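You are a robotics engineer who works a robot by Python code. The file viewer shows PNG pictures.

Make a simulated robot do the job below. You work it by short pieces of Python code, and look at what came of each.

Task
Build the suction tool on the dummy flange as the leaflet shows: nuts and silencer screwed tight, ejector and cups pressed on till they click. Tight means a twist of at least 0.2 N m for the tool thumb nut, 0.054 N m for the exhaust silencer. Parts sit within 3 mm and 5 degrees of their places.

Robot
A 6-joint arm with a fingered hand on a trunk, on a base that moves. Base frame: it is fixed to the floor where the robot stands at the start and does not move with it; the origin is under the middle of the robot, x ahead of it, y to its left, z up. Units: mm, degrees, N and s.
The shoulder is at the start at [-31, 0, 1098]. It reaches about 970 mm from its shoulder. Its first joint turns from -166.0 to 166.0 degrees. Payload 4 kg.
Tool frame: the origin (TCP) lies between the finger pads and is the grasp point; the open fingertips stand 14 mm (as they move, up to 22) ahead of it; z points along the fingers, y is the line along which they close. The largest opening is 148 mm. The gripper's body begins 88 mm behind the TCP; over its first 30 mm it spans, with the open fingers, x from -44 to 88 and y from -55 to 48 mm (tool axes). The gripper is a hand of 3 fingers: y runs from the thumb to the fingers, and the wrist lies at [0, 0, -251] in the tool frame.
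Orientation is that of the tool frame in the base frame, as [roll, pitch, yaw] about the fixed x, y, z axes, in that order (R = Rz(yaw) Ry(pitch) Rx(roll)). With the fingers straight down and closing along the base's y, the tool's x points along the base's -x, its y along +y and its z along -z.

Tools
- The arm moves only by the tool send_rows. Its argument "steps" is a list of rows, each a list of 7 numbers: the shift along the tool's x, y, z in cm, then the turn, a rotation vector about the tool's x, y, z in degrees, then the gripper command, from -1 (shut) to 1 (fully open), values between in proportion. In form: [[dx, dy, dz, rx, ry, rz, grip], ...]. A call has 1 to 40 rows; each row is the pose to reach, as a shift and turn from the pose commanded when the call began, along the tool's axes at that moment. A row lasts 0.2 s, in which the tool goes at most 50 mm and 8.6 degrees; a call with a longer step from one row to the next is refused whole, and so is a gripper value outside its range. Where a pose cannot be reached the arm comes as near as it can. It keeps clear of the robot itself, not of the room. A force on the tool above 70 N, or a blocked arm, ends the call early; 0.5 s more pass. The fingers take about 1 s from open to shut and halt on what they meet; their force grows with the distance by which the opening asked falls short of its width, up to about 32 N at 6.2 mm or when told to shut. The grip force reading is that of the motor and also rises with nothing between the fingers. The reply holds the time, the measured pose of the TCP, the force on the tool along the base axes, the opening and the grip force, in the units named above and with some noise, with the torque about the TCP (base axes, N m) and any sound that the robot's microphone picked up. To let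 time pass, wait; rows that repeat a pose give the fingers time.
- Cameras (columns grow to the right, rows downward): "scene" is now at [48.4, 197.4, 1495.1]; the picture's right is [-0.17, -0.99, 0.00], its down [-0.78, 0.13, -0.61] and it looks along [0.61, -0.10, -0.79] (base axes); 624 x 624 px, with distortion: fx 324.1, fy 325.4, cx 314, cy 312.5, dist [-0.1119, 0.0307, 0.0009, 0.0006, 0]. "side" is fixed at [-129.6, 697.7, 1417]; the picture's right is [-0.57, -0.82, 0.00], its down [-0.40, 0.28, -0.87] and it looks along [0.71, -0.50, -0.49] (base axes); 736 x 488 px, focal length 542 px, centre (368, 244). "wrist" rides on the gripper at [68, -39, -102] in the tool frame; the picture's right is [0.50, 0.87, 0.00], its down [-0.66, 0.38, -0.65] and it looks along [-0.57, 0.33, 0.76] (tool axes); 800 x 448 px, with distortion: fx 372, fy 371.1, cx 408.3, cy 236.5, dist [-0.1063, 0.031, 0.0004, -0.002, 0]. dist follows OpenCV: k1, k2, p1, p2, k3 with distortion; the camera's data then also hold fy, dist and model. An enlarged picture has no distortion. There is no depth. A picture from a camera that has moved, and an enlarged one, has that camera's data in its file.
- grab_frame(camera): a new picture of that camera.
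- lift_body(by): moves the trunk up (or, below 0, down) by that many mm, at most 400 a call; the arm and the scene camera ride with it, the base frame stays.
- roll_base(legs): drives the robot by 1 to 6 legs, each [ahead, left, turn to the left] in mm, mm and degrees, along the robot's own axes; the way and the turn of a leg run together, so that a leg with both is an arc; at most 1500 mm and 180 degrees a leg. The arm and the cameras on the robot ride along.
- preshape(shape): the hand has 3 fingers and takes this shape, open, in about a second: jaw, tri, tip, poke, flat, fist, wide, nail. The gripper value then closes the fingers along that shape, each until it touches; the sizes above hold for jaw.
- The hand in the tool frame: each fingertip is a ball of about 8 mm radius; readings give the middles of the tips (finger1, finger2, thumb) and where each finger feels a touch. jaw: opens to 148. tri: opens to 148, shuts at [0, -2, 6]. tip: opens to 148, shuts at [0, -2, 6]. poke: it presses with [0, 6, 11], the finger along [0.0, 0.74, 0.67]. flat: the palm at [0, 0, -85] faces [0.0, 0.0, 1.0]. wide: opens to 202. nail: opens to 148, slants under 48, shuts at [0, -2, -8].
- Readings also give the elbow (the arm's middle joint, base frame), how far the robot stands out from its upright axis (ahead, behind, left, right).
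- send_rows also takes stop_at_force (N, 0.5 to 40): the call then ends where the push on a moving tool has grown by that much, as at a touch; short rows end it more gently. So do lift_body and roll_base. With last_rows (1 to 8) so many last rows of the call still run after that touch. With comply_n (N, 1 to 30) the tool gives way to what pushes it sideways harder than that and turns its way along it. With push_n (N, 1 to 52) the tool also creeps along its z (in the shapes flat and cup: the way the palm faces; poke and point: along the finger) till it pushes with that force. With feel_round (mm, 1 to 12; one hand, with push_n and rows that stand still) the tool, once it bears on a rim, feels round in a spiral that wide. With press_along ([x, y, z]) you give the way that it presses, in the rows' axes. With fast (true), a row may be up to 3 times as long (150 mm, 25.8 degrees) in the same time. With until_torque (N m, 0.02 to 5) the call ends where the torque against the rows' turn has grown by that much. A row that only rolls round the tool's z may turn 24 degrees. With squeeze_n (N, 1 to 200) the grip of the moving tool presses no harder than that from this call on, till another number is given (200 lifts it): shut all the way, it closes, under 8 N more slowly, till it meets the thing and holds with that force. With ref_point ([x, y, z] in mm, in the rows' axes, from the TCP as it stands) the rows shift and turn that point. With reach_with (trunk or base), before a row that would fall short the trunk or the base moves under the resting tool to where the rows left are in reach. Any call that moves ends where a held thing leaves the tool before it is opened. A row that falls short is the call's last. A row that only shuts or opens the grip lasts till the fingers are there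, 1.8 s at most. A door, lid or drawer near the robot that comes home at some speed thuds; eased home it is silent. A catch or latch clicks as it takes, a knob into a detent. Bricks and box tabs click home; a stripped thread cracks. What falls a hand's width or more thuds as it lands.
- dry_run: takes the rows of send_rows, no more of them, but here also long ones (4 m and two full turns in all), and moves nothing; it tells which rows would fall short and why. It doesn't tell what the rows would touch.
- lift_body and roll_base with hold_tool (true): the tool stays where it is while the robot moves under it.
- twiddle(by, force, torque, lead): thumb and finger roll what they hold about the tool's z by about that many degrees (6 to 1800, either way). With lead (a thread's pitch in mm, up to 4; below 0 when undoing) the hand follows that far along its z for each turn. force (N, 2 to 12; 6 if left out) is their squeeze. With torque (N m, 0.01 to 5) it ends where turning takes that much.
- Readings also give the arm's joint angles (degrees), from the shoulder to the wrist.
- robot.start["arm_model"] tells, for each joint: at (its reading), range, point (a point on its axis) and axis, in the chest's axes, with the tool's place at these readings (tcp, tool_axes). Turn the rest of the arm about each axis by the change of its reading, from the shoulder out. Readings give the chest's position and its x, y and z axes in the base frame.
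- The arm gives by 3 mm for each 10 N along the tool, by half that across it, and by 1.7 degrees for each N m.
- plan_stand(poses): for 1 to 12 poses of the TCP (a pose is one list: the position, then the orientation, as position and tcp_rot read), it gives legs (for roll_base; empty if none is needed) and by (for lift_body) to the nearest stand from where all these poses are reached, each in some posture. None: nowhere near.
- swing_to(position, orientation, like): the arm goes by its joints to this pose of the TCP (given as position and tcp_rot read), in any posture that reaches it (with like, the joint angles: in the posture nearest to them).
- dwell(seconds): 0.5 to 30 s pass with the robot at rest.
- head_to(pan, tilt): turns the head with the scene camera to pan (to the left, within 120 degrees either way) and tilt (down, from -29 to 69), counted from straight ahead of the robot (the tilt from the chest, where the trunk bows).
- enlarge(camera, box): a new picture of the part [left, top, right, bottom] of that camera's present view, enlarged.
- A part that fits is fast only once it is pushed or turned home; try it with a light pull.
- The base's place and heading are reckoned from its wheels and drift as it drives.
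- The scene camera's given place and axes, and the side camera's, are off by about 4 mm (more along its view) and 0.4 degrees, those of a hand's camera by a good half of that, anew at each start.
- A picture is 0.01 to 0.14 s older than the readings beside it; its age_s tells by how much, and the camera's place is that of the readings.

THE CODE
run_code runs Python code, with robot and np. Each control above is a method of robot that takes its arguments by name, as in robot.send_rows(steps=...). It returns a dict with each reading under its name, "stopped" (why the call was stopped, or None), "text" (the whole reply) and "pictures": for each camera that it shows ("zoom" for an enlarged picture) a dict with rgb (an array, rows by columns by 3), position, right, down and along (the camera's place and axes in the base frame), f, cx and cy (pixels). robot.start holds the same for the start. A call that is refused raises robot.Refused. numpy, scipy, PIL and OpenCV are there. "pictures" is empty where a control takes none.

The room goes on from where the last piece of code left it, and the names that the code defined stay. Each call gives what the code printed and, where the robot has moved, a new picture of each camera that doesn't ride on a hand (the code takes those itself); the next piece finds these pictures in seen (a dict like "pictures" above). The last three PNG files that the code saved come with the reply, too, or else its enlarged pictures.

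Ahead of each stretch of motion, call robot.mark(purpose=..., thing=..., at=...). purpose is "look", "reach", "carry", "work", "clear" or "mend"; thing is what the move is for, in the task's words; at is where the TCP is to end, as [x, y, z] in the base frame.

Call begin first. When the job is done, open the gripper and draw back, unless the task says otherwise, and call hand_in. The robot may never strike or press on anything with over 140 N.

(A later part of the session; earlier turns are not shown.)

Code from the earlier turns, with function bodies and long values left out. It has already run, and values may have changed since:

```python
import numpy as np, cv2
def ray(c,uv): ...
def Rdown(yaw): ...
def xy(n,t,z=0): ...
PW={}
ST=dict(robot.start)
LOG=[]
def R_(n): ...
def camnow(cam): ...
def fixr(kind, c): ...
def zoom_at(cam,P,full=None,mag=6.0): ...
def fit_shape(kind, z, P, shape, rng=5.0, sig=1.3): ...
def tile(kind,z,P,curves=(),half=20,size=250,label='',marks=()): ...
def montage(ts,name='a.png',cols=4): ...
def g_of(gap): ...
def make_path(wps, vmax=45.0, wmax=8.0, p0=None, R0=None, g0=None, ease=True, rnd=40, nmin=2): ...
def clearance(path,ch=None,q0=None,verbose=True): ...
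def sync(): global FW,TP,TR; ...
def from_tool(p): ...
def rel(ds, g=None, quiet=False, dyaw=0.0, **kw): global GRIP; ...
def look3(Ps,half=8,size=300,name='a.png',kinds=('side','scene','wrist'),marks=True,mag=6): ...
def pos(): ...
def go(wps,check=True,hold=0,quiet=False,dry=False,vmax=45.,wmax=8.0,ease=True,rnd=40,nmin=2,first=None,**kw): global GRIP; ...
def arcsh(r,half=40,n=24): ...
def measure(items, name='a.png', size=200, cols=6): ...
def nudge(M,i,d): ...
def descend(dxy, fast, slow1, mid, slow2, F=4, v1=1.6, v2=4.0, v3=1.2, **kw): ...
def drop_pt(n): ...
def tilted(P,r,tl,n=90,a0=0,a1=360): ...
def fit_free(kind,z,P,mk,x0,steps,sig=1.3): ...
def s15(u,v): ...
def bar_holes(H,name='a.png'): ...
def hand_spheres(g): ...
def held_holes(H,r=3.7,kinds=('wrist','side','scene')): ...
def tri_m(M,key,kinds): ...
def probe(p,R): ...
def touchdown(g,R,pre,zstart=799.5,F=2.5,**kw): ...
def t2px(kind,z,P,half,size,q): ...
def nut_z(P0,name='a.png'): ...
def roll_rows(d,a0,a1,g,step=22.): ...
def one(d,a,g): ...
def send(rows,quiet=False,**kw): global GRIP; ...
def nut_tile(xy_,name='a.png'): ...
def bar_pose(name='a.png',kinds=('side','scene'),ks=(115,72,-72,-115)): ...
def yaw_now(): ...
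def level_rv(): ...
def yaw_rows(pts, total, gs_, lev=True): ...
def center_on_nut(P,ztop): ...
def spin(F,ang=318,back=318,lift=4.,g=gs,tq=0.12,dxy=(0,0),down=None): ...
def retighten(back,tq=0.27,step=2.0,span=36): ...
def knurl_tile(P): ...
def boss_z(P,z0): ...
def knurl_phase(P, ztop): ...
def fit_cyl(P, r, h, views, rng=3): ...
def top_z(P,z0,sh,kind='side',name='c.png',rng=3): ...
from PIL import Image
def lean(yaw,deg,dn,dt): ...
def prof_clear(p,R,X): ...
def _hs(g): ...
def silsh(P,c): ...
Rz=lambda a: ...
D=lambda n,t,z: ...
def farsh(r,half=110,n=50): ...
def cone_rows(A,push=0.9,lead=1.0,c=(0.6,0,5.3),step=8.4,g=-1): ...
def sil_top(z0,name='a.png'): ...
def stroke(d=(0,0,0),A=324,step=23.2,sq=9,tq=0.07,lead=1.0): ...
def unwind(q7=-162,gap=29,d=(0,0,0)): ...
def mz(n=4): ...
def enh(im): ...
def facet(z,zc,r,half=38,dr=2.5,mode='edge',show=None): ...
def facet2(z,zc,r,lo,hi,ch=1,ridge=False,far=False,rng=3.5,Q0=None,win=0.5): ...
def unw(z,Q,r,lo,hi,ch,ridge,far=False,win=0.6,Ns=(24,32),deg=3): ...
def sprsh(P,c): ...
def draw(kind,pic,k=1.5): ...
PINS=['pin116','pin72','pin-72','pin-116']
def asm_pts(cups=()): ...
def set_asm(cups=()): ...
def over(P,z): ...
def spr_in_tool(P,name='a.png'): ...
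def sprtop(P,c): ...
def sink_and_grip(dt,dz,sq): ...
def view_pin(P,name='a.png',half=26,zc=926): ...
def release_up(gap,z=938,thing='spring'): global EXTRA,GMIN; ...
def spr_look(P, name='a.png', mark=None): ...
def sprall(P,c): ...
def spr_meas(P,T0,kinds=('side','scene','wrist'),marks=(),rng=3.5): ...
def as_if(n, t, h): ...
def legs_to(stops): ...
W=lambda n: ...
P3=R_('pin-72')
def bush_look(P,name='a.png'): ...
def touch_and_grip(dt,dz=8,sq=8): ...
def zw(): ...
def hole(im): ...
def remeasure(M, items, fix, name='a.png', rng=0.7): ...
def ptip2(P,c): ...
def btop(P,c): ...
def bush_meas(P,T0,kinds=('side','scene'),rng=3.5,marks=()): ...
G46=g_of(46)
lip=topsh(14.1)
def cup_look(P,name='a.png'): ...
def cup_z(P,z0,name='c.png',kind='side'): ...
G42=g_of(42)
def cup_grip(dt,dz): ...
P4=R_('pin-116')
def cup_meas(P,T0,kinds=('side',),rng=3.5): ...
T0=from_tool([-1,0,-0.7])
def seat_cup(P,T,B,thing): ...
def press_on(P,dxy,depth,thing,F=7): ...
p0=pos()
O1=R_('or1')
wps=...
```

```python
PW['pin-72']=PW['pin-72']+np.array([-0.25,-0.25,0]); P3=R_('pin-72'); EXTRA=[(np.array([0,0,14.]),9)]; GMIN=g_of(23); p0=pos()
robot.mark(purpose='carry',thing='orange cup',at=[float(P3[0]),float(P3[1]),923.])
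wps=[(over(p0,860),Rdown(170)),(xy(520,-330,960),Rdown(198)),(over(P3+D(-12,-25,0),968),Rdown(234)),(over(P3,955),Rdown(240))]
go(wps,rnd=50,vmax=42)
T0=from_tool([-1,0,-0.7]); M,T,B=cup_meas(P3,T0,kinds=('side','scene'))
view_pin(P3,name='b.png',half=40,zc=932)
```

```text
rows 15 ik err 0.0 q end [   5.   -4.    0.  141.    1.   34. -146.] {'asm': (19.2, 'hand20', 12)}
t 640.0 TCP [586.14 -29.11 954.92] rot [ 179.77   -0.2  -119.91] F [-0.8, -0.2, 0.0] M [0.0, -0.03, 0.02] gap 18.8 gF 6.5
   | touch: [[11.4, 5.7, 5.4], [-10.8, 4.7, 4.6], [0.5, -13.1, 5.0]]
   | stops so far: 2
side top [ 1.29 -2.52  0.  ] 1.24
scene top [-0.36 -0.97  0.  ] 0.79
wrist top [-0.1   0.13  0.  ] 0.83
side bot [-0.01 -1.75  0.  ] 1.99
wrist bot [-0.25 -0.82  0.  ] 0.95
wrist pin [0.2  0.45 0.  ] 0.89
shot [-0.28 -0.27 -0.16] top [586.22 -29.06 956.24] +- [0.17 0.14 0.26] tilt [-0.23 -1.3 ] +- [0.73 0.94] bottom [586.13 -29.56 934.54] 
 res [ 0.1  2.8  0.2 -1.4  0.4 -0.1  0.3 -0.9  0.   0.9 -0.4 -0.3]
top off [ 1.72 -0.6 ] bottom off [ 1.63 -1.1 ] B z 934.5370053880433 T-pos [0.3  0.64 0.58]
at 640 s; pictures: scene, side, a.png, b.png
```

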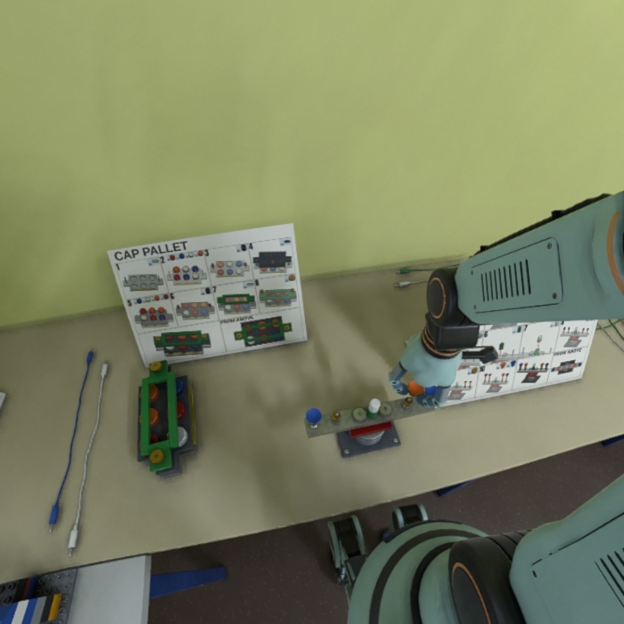

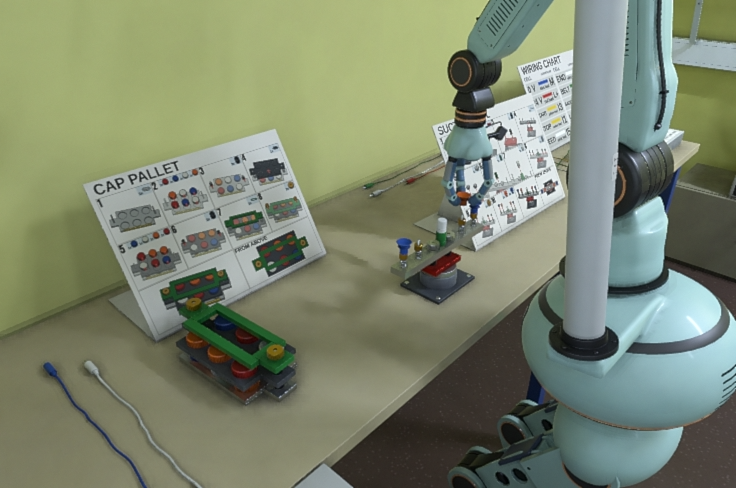

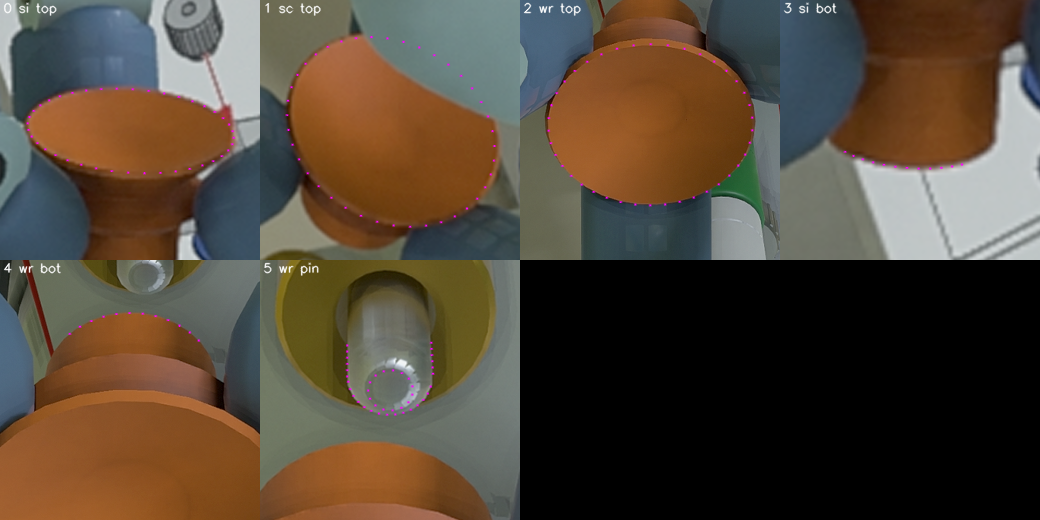

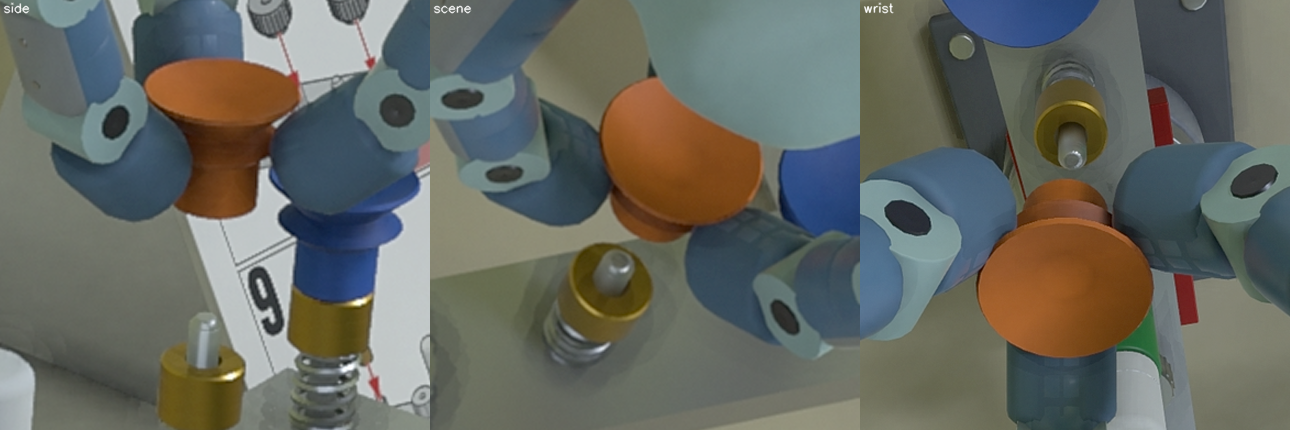

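```python
def seat_cup(P,T,B,thing):
    off=(0.7*B+0.3*T-P)[:2]; h=B[2]-911; assert np.linalg.norm(off)<4.5
    r=descend(-off,h-3.5,T[2]-924.3+2.4,0,0,F=7,v1=1.5,squeeze_n=11)
    z=cup_z(P,pos()[2]+2.5,'a.png')
    if 'snap' not in r['text'] or abs(z-924.4)>1: print('NOT SEATED YET'); return False
    robot.mark(purpose='work',thing=thing,at=[float(v) for v in pos()])
    up=1.7+max(ST['ft_force'][2],0)*0.42
    rel([[0,0,up/2],[0,0,up],[0,0,up],[0,0,up]]); cup_z(P,924.5,'b.png'); return True
ok=seat_cup(P3,T,B,'orange cup')
view_pin(P3,zc=908,half=34,name='c.png')
```

```text
t 643.3 TCP [583.84 -28.3  922.85] rot [ 179.67   -0.06 -119.93] F [0.8, -1.4, 4.8] M [-0.02, 0.01, 0.04] gap 20.9 gF 11.0
   | touch: [[11.3, 5.2, 3.7], [-10.2, 5.5, 3.2], [1.6, -12.1, 3.8]]
   | heard: snap
   | stops so far: 2
went down 33.3 of 0
top z 924.83 lateral [-0.03 -0.03] sc 1.37
t 644.1 TCP [585.05 -28.07 922.96] rot [ 179.63    0.   -120.  ] F [-0.7, -0.3, -4.5] M [0.0, 0.04, 0.0] gap 20.8 gF 10.3
   | mean force: [-0.12, -0.04, -4.55]
   | touch: [[11.6, 6.2, 3.9], [-11.6, 5.1, 3.8], [0.4, -13.2, 3.9]]
   | stops so far: 2
top z 924.91 lateral [-0.01 -0.01] sc 1.33
at 644 s; pictures: scene, side, a.png, b.png, c.png
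```

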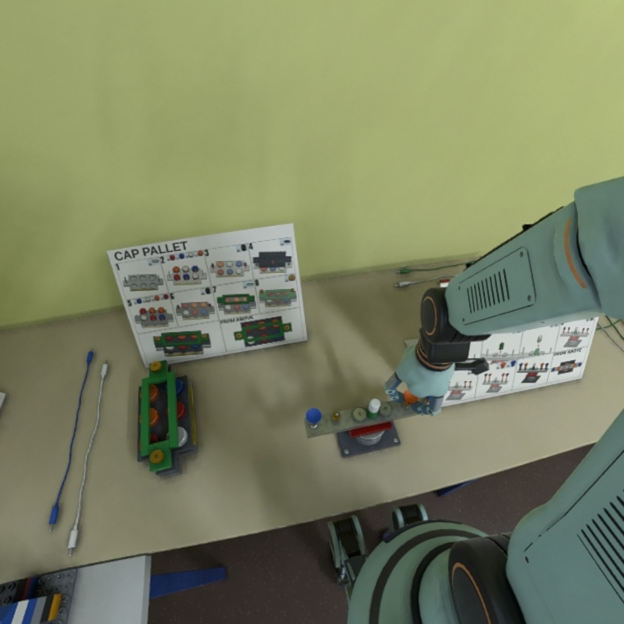

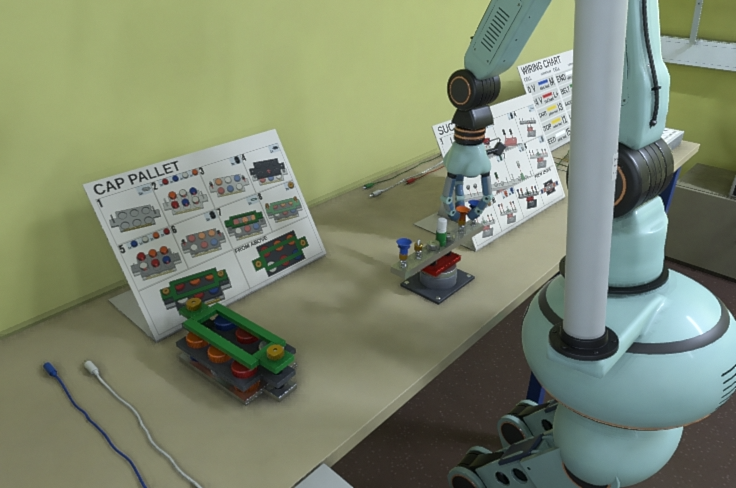

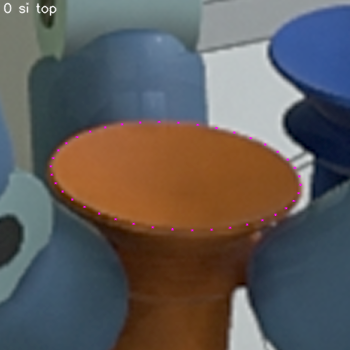

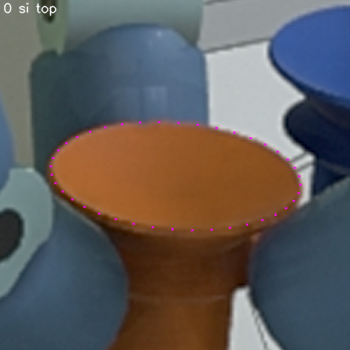

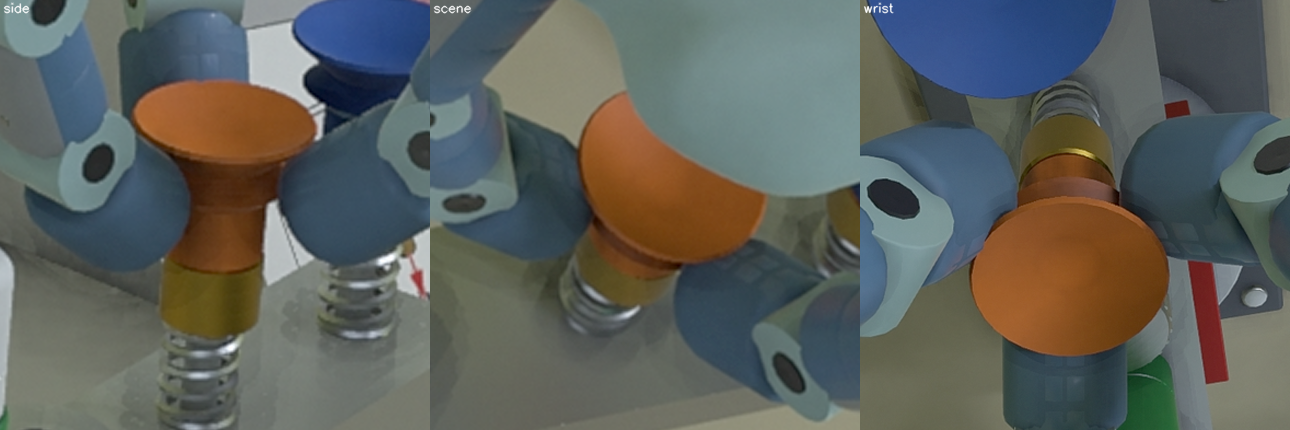

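```python
p0=pos(); EXTRA=[]; GMIN=-1; O2=R_('or2'); G40=g_of(40)
robot.mark(purpose='clear',thing='orange cup',at=[float(p0[0]),float(p0[1]),955.])
go([(over(p0,955),None,G40)],first=G40,check=False,vmax=20,ease=False,quiet=True)
set_asm(['pin116','pin-116','pin-72'])
robot.mark(purpose='reach',thing='orange cup',at=[float(O2[0]),float(O2[1]),800.5])
wps=[(over(p0+D(-12,-70,0),968),Rdown(228),G40),(xy(495,-480,930),Rdown(180),G46),(over(O2+D(0,12,0),865),Rdown(148)),(over(O2,835),Rdown(146)),(over(O2,804),Rdown(146))]
go(wps,rnd=50,vmax=44)
a,b=cup_look(O2); Image.fromarray(FW['rgb']).save('c.png')
look3([over(P3,900)],half=50,size=450,kinds=('side','scene'),marks=False,name='b.png')
```

```text
rows 19 ik err 0.0 q end [  72.   73.    0.   37.    9.   68. -121.] {'asm': (17.5, 'hand8', 0)}
t 650.4 TCP [ 615.16 -682.02  803.89] rot [-179.79    0.03  146.15] F [-0.2, 0.0, -0.1] M [0.0, -0.01, 0.0] gap 46.4 gF 0.2
   | stops so far: 2
cup seen off [-1.48 -0.71] sc 0.84 in tool [-0.14  0.35  3.75] by reading [-0.23  1.49  4.2 ]
at 650 s; pictures: scene, side, a.png, c.png, b.png
```

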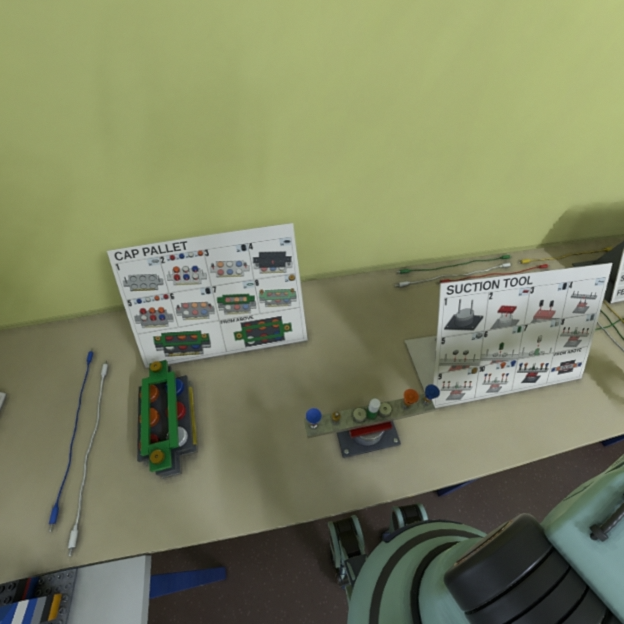

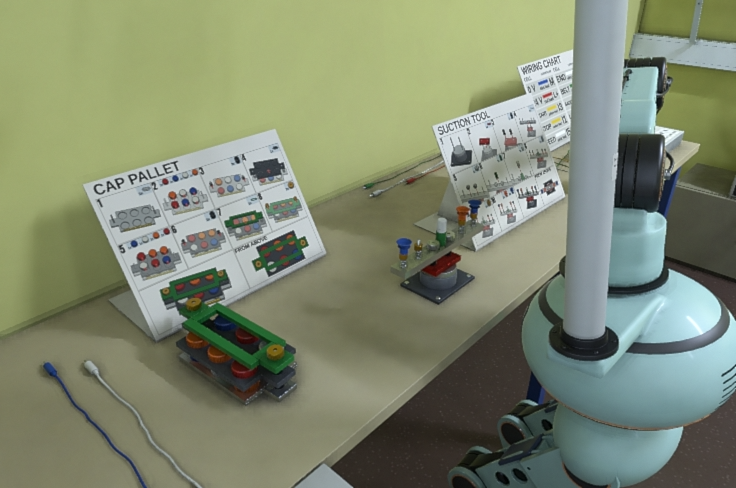

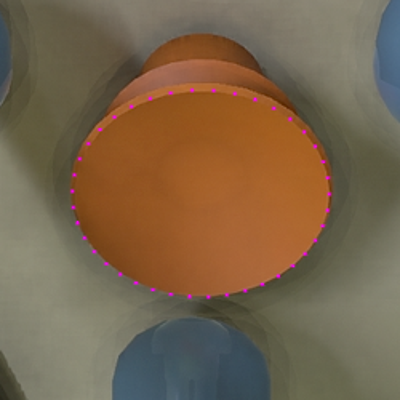

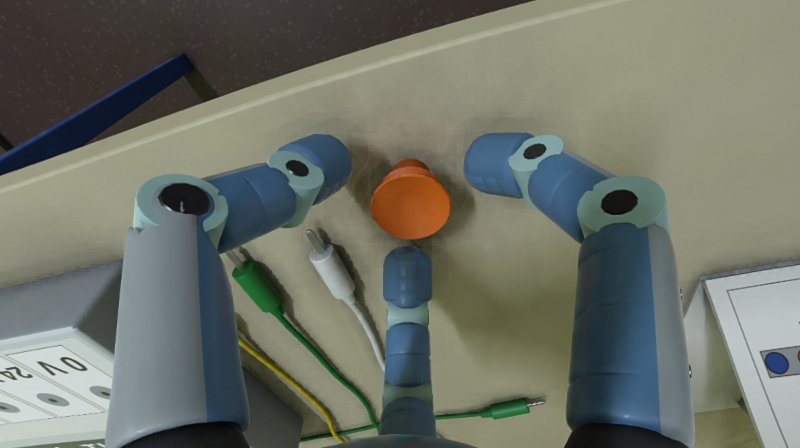

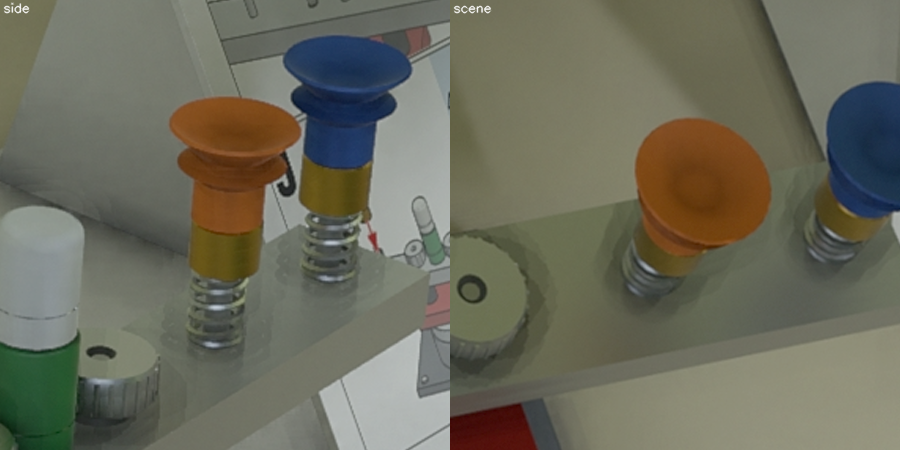

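```python
def cup_grip(dt,dz):
    d=TR@np.array([dt[0],dt[1],0])+[0,0,dz]
    rel([d*.6,d,d],g=[g_of(42),g_of(38),-1],squeeze_n=7); print(ST['fingertips'])
    assert 17<ST['finger_gap']<27
cup_grip((0.6,0.6),-3.4)
a,b=cup_look(O2,'c.png'); assert np.hypot(a[0]+1,a[1])<2
P2=R_('pin72'); EXTRA=[(np.array([0,0,14.]),9)]; GMIN=g_of(23); p0=pos()
robot.mark(purpose='carry',thing='orange cup',at=[float(P2[0]),float(P2[1]),923.])
wps=[(over(p0+D(0,5,0),850),Rdown(148)),(xy(520,-400,960),Rdown(178)),(xy(568,-150,978),Rdown(198)),(over(P2+D(0,-18,0),970),Rdown(205)),(over(P2,955),Rdown(205))]
go(wps,rnd=60,vmax=44)
T0=from_tool([-1,0,-0.7]); M,T,B=cup_meas(P2,T0,kinds=('side',))
view_pin(P2,name='b.png',half=40,zc=932)
```

```text
t 652.1 TCP [ 615.18 -680.93  801.58] rot [-179.71    0.23  146.14] F [-0.8, 0.3, 0.5] M [-0.02, 0.01, 0.02] gap 22.2 gF 6.6
   | touch: [[10.8, 6.2, 4.1], [-11.6, 6.7, 4.6], [-0.5, -12.2, 4.7]]
   | stops so far: 2
[[16.3, 9.7, 5.1], [-17.5, 9.4, 5.4], [0.7, -18.8, 5.8]]
cup seen off [ 0.61 -0.39] sc 1.01 in tool [-2.29  0.85  1.44] by reading [-1.74  0.82  1.6 ]
rows 24 ik err 0.0 q end [-24.  -1.   0. 138.  -6.  35. -76.] {'asm': (20.5, 'hand4', 23)}
t 657.4 TCP [560.01 113.26 956.83] rot [ 179.95    0.42 -155.44] F [0.2, -0.4, -0.6] M [-0.01, -0.01, 0.0] gap 23.0 gF 7.1
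   | touch: [[11.0, 7.8, 3.7], [-10.5, 6.9, 2.6], [0.0, -12.4, 4.1]]
   | stops so far: 2
side top [ 1.66 -1.95  0.  ] 0.94
wrist top [0.36 0.85 0.  ] 0.85
side bot [ 0.44 -0.65  0.  ] 1.14
wrist bot [0.36 0.25 0.  ] 0.98
wrist pin [1.18 0.31 0.  ] 1.11
shot [-0.97 -0.32  0.51] top [560.03 113.81 958.6 ] +- [0.22 0.2  0.4 ] tilt [ 0.29 -0.24] +- [0.9  0.97] bottom [560.14 113.72 936.9 ] 
 res [ 0.3  3.5 -0.6  0.4  0.9 -0.9  0.4  1.4  0.4 -1.5]
top off [5.41 1.03] bottom off [5.52 0.94] B z 936.8972718444791 T-pos [-0.17  0.38  0.68]
at 657 s; pictures: scene, side, c.png, a.png, b.png
```

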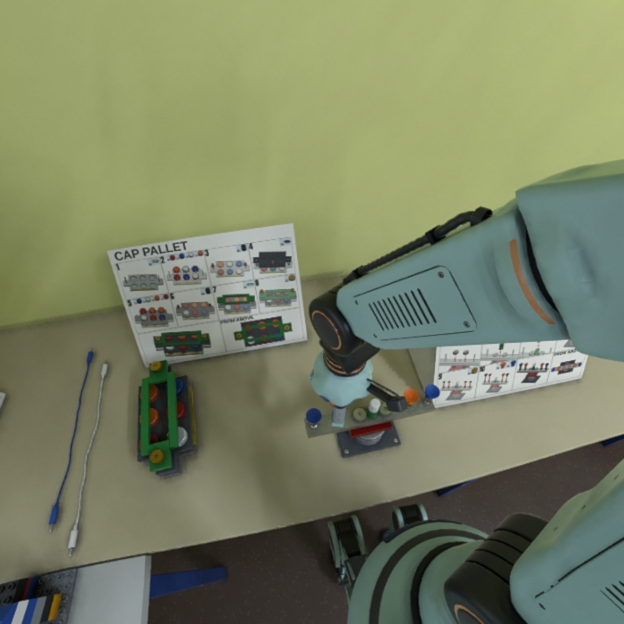

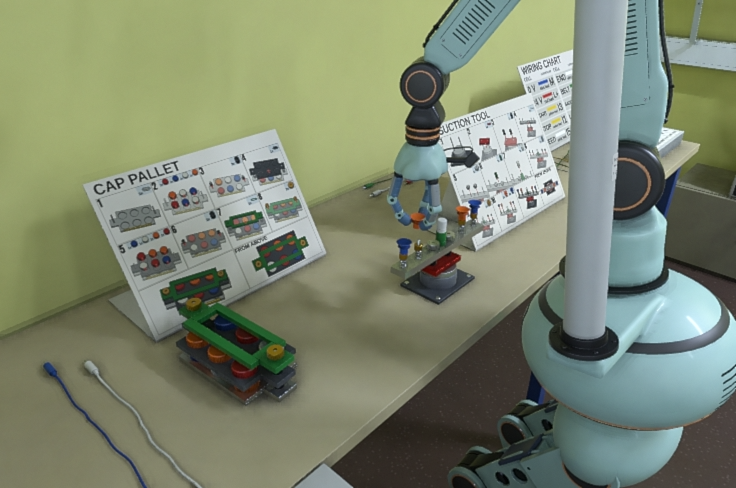

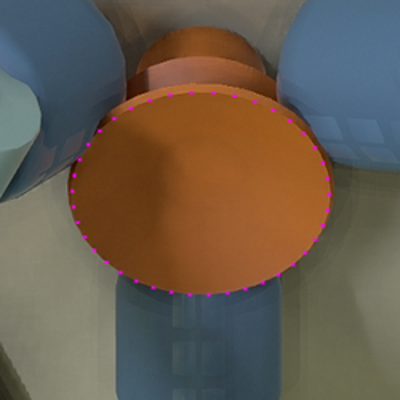

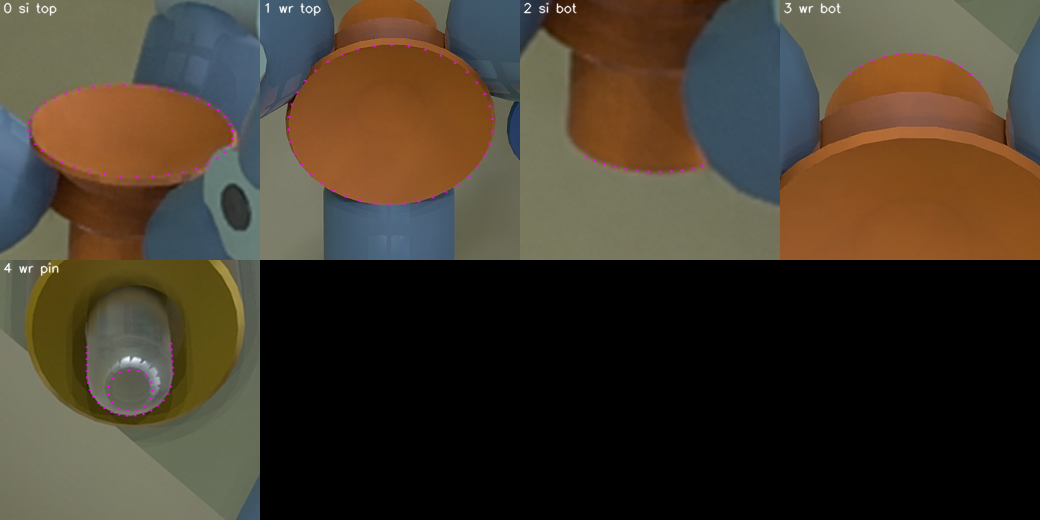

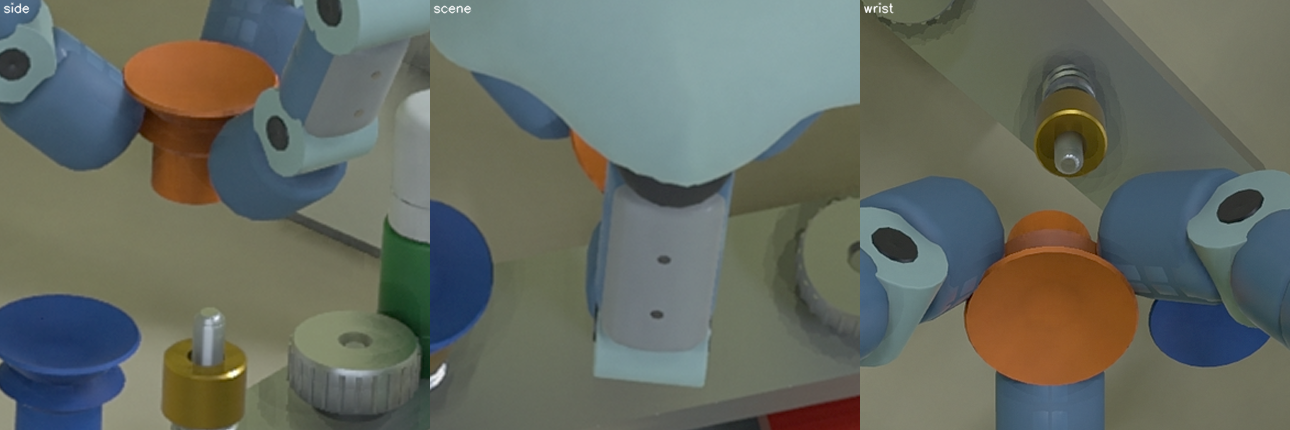

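```python
def seat_cup(P,T,B,thing):
    off=(0.7*B+0.3*T-P)[:2]; h=B[2]-911; assert np.linalg.norm(off)<7
    r=descend(-off,h-3.5,T[2]-924.5+2.4,0,0,F=7,v1=1.5,squeeze_n=11)
    z=cup_z(P,pos()[2]+2.5,'a.png')
    if 'snap' not in r['text'] or abs(z-924.6)>1: print('NOT SEATED YET'); return False
    robot.mark(purpose='work',thing=thing,at=[float(v) for v in pos()])
    up=1.7+max(ST['ft_force'][2],0)*0.42
    rel([[0,0,up/2],[0,0,up],[0,0,up],[0,0,up]]); cup_z(P,924.5,'b.png'); return True
ok=seat_cup(P2,T,B,'orange cup')
view_pin(P2,zc=908,half=34,name='c.png')
```

```text
t 660.7 TCP [554.7  112.05 923.41] rot [ 179.71    0.59 -155.36] F [-0.7, -0.4, 5.0] M [-0.01, -0.01, 0.04] gap 23.6 gF 10.5
   | touch: [[10.1, 7.2, 3.8], [-10.7, 6.8, 3.0], [-0.1, -11.7, 3.5]]
   | heard: snap
   | stops so far: 2
went down 35.0 of 0
top z 924.68 lateral [0.24 0.27] sc 1.02
t 661.5 TCP [555.26 111.17 924.12] rot [ 179.77    0.38 -155.4 ] F [-0.1, 0.8, -5.4] M [0.04, 0.05, 0.03] gap 23.2 gF 11.1
   | mean force: [-0.04, -0.33, -4.53]
   | touch: [[10.1, 7.9, 3.8], [-11.7, 7.2, 2.9], [0.4, -11.9, 4.4]]
   | stops so far: 2
top z 924.86 lateral [0.27 0.31] sc 1.01
at 662 s; pictures: scene, side, a.png, b.png, c.png
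```

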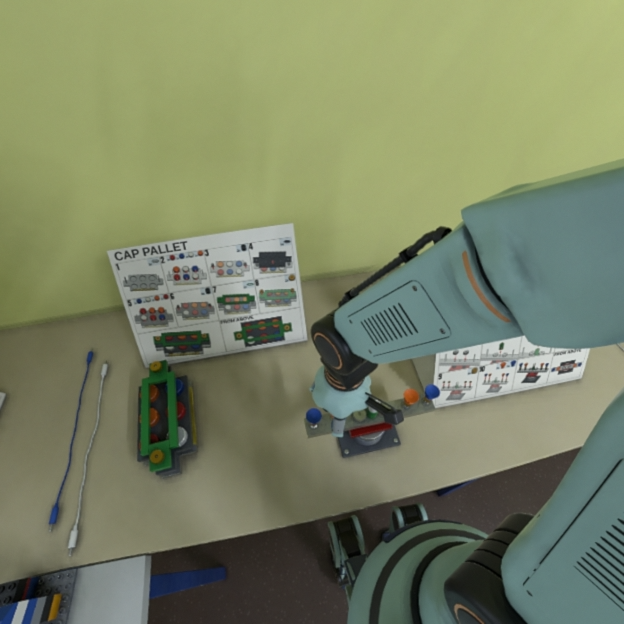

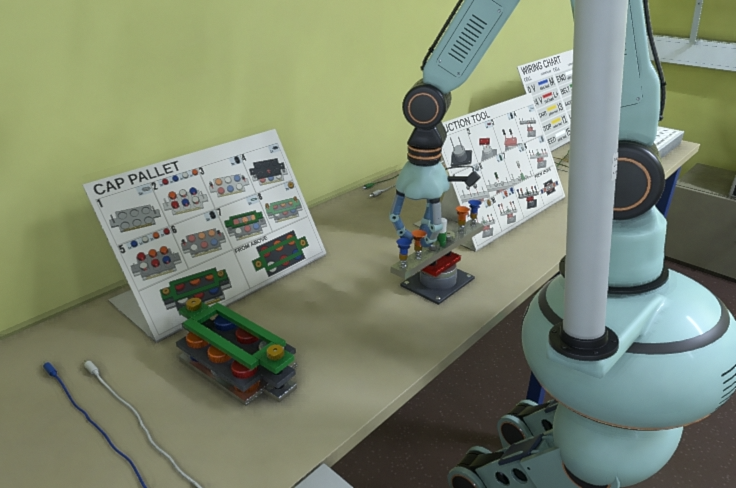

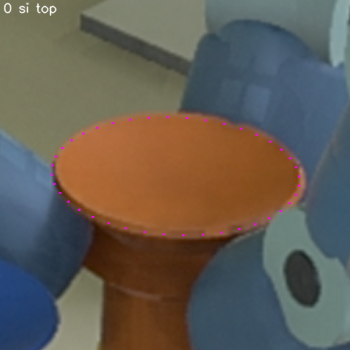

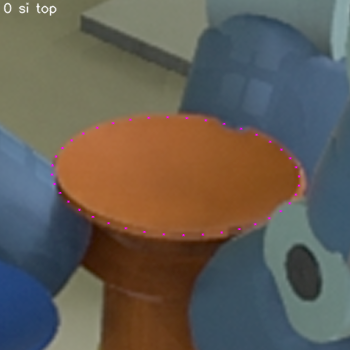

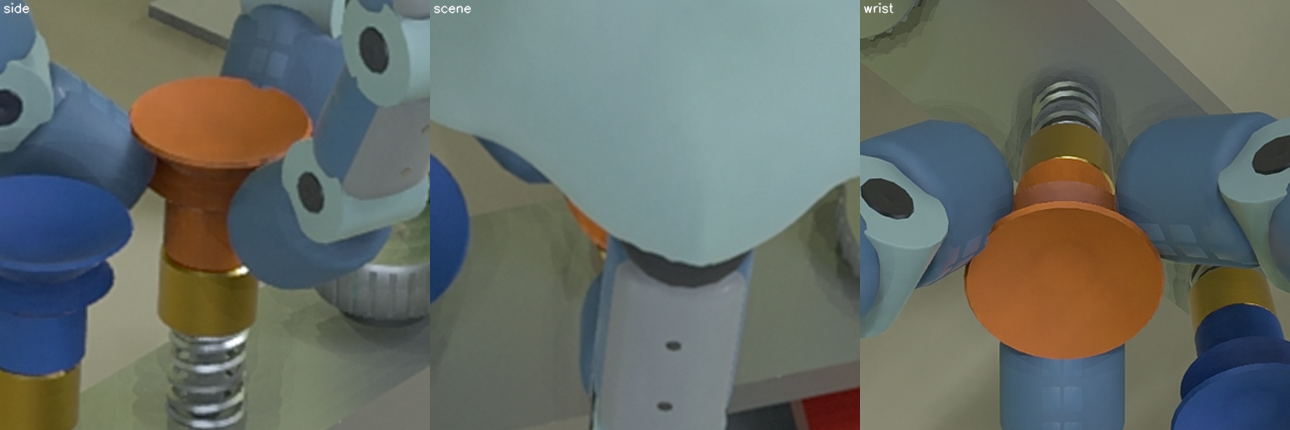

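```python
p0=pos(); EXTRA=[]; GMIN=-1; PE=xy(555,-245,1110)
robot.mark(purpose='clear',thing='orange cup',at=[float(v) for v in PE])
set_asm(PINS)
wps=[(over(p0,985),None,G40),(PE,Rdown(190),1.0)]
b,e,_=clearance(make_path(wps,rnd=25,g0=G40)[2:]); assert e<0.5 and min(v[0] for v in b.values())>8
go(wps,first=G40,check=False,rnd=25,vmax=32)
fl={k:camnow(k) for k in('side','scene')}
for k,nm in(('side','a.png'),('scene','b.png')):
    z=zoom_at(k,R_('ejtip')-[0,0,35],fl[k],4.5 if k=='side' else 3.8); im=(255*(z['rgb']/255.)**.75).astype(np.uint8); Image.fromarray(im).resize((im.shape[1]*2,im.shape[0]*2),Image.BICUBIC).save(nm)
ts=[]
for n in PINS:
    rays=[]
    for k in('side','scene'):
        P=over(R_(n),924.6); z=zoom_at(k,P,fl[k],6); u,Q,sc=fit_shape(k,z,P,lip,rng=3); print(n,k,(Q-P)[:2].round(2),round(sc,2),end=' | ')
    print()
print('silencer top'); top_z(R_('ejtip'),925.8,farsh(9.3),kind='side',name='c.png',rng=2)
```

```text
rows 8 ik err 0.0 q end [  28.  -16.    0.  124.    5.   65. -119.] {'asm': (58.2, 'hand8', 0)}
t 665.8 TCP [ 592.95 -128.17 1111.99] rot [ 179.74    0.1  -169.67] F [-0.6, -0.1, -0.6] M [-0.01, 0.0, 0.03] gap 147.3 gF 0.0
   | stops so far: 2
pin116 side [0.59 0.05] 1.04 | pin116 scene [ 1.17 -0.32] 0.98 | 
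pin72 side [ 1.31 -0.74] 0.89 | pin72 scene [ 0.85 -0.52] 0.92 | 
pin-72 side [-0.41  0.14] 1.24 | pin-72 scene [0.19 0.08] 0.95 | 
pin-116 side [-1.32  0.35] 1.32 | pin-116 scene [-0.88 -0.09] 1.26 | 
silencer top
top z 926.49 lateral [-0.05 -0.06] sc 1.43
at 666 s; pictures: scene, side, a.png, b.png, c.png
```

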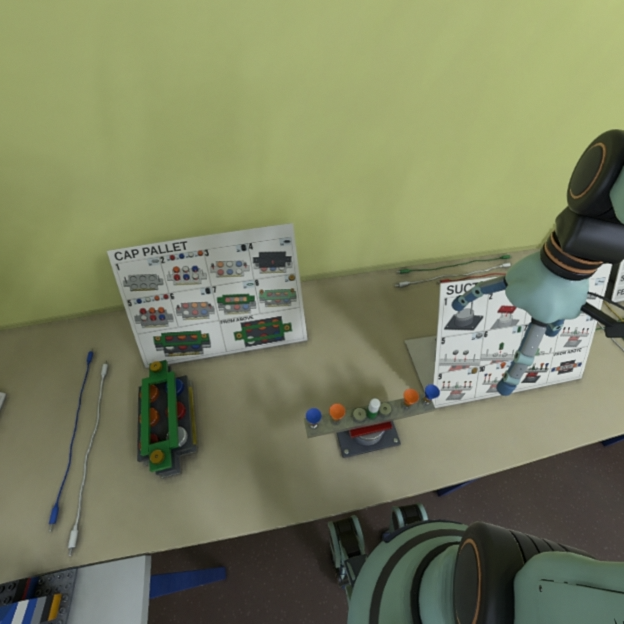

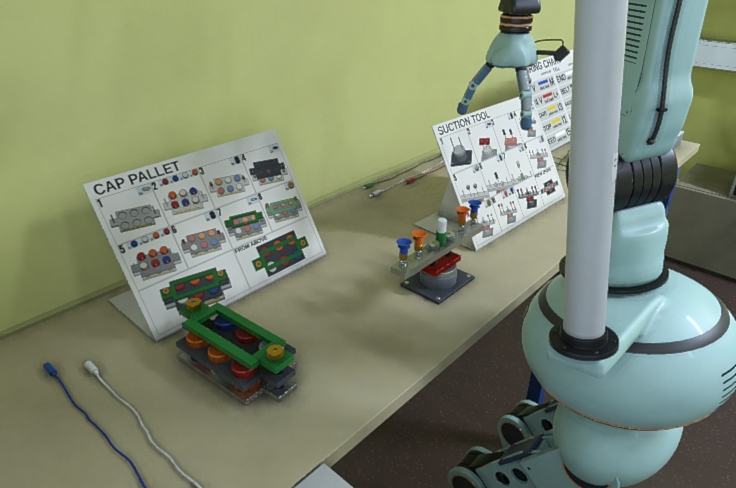

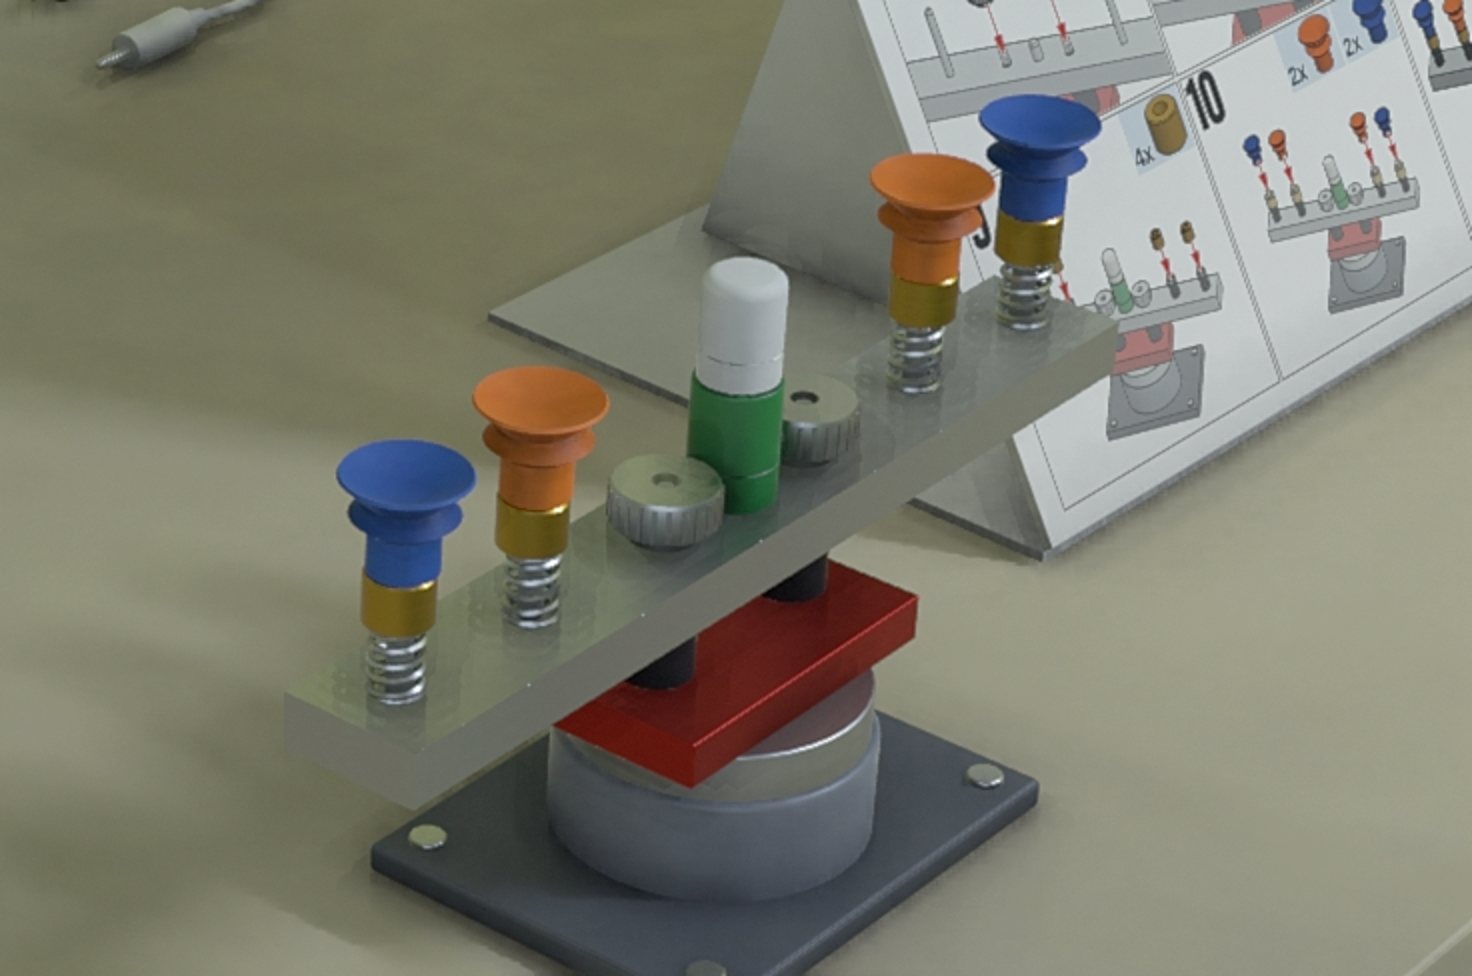

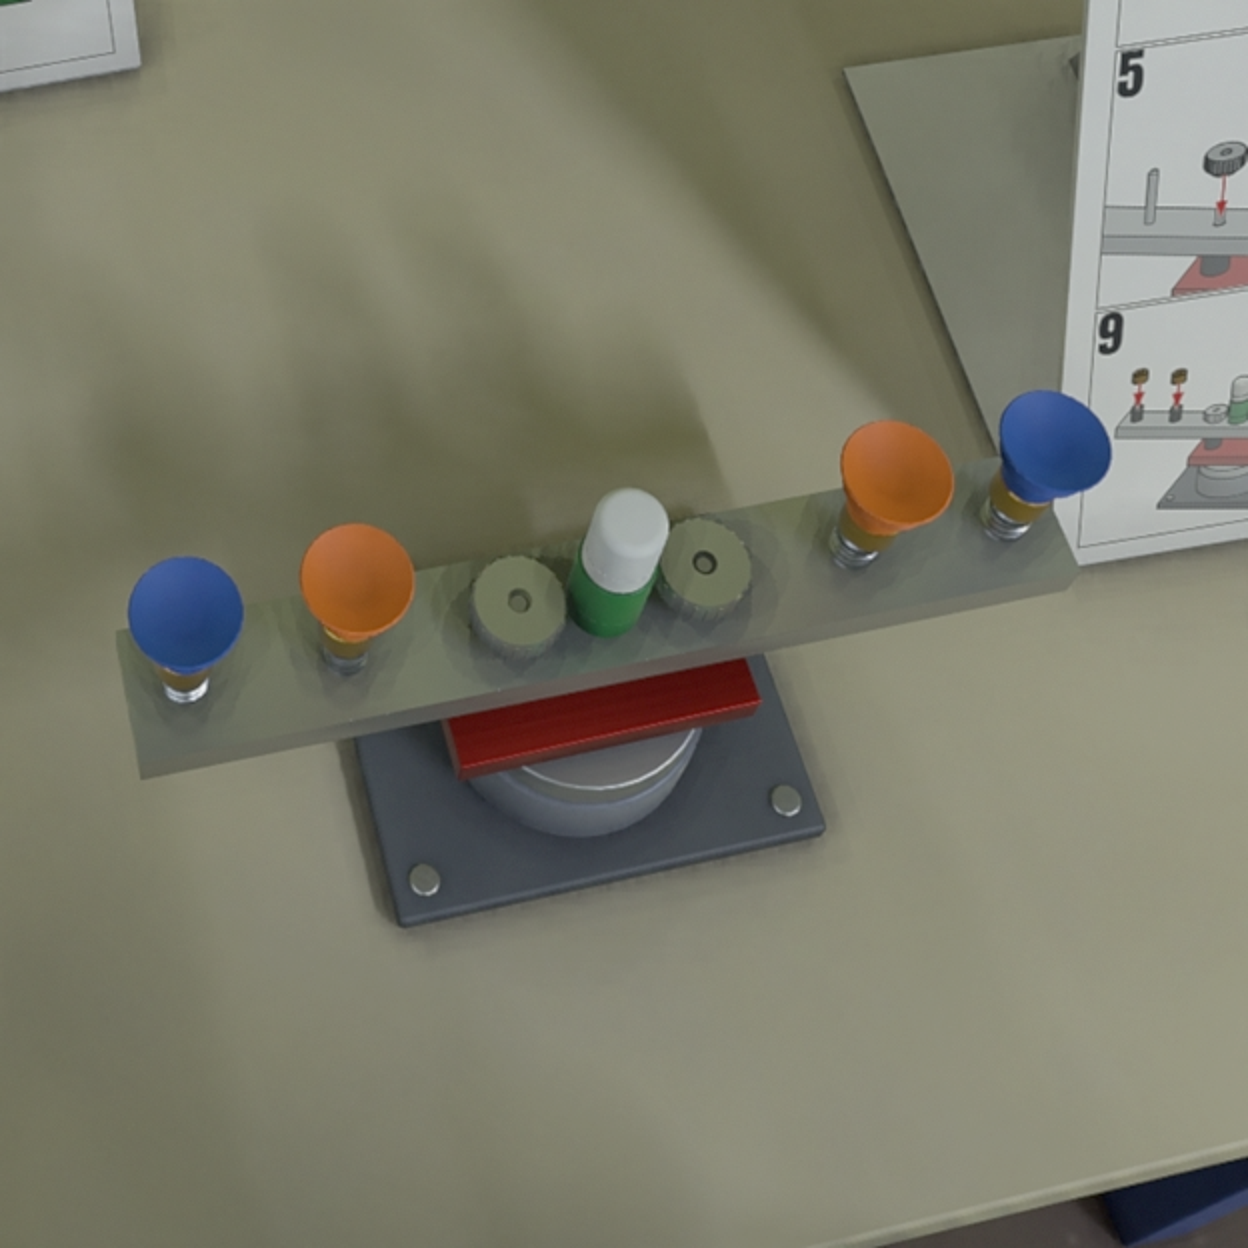

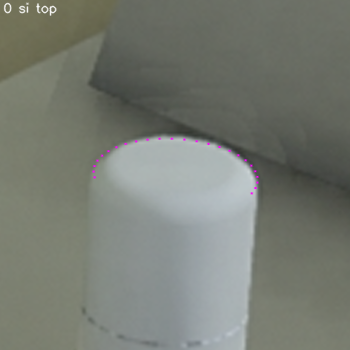

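```python
E=R_('ejtip'); ts=[]
for k in('side','scene'):
    z=zoom_at(k,E,fl[k],6); c=fixr(k,z)
    ts.append(tile(k,z,over(E,901),[],half=16,size=500)); 
    u,Q,sc=fit_shape(k,z,over(E,902),arcsh(9.4,55),rng=1.2); o,v=ray(c,u); s_=((E[:2]-o[:2])@v[:2])/(v[:2]@v[:2]); print(k,'silencer bottom edge z',(o+v*s_)[2].round(2),round(sc,2))
montage(ts,'a.png',cols=2)
A=robot.start['pictures']['side']['rgb'].astype(float); Bm=camnow('side')['rgb'].astype(float)
hp=lambda I:(lambda g:cv2.GaussianBlur(g,(0,0),.8)-cv2.GaussianBlur(g,(0,0),4))(np.log(I.mean(2)+10))
a_,b_=hp(A),hp(Bm); im=np.clip(128+np.dstack([a_,b_,b_])*450,0,255).astype(np.uint8)
Image.fromarray(im).resize((1472,976),Image.BICUBIC).save('b.png')
print([l for t in LOG for l in t.split('\n') if 'heard' in l], [l for l in LOG[-1].split('\n') if l.startswith('stops')])
```

```text
side silencer bottom edge z 902.13 1.72
scene silencer bottom edge z 902.19 1.63
['heard: snap', 'heard: snap', 'heard: snap', 'heard: snap', 'heard: snap'] ['stops so far: 2']
at 666 s; pictures: a.png, b.png
```

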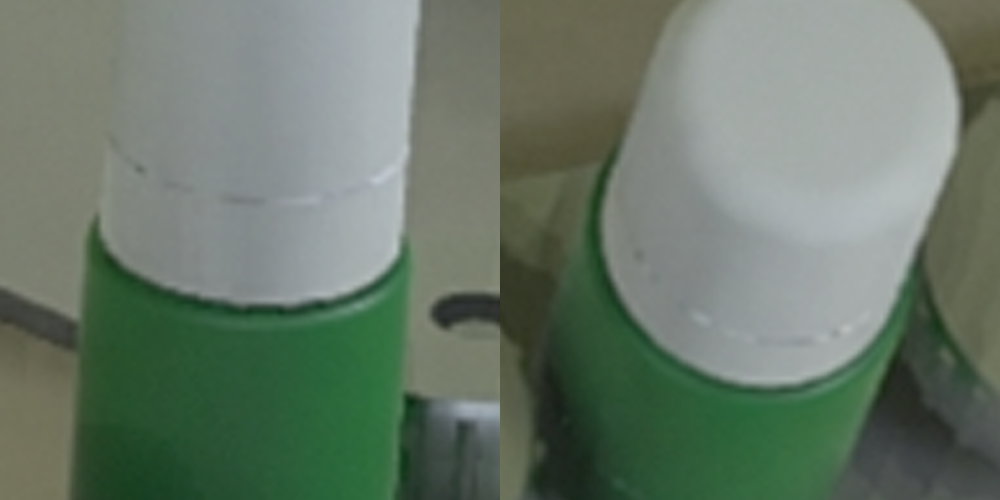

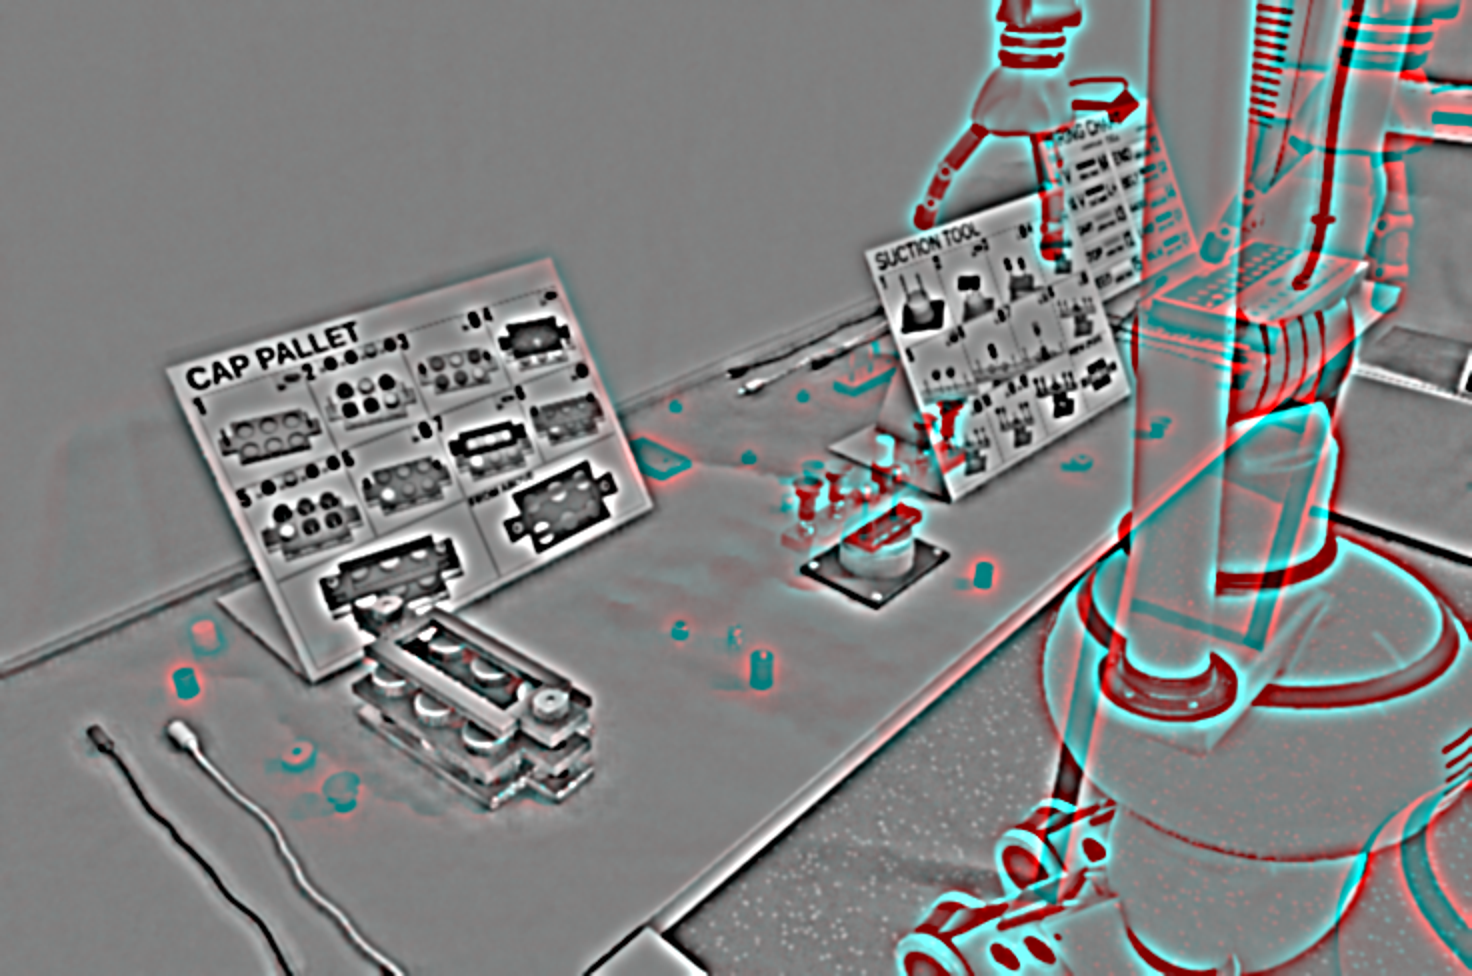

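Request:
hand_in()

```text
Handed in.
```

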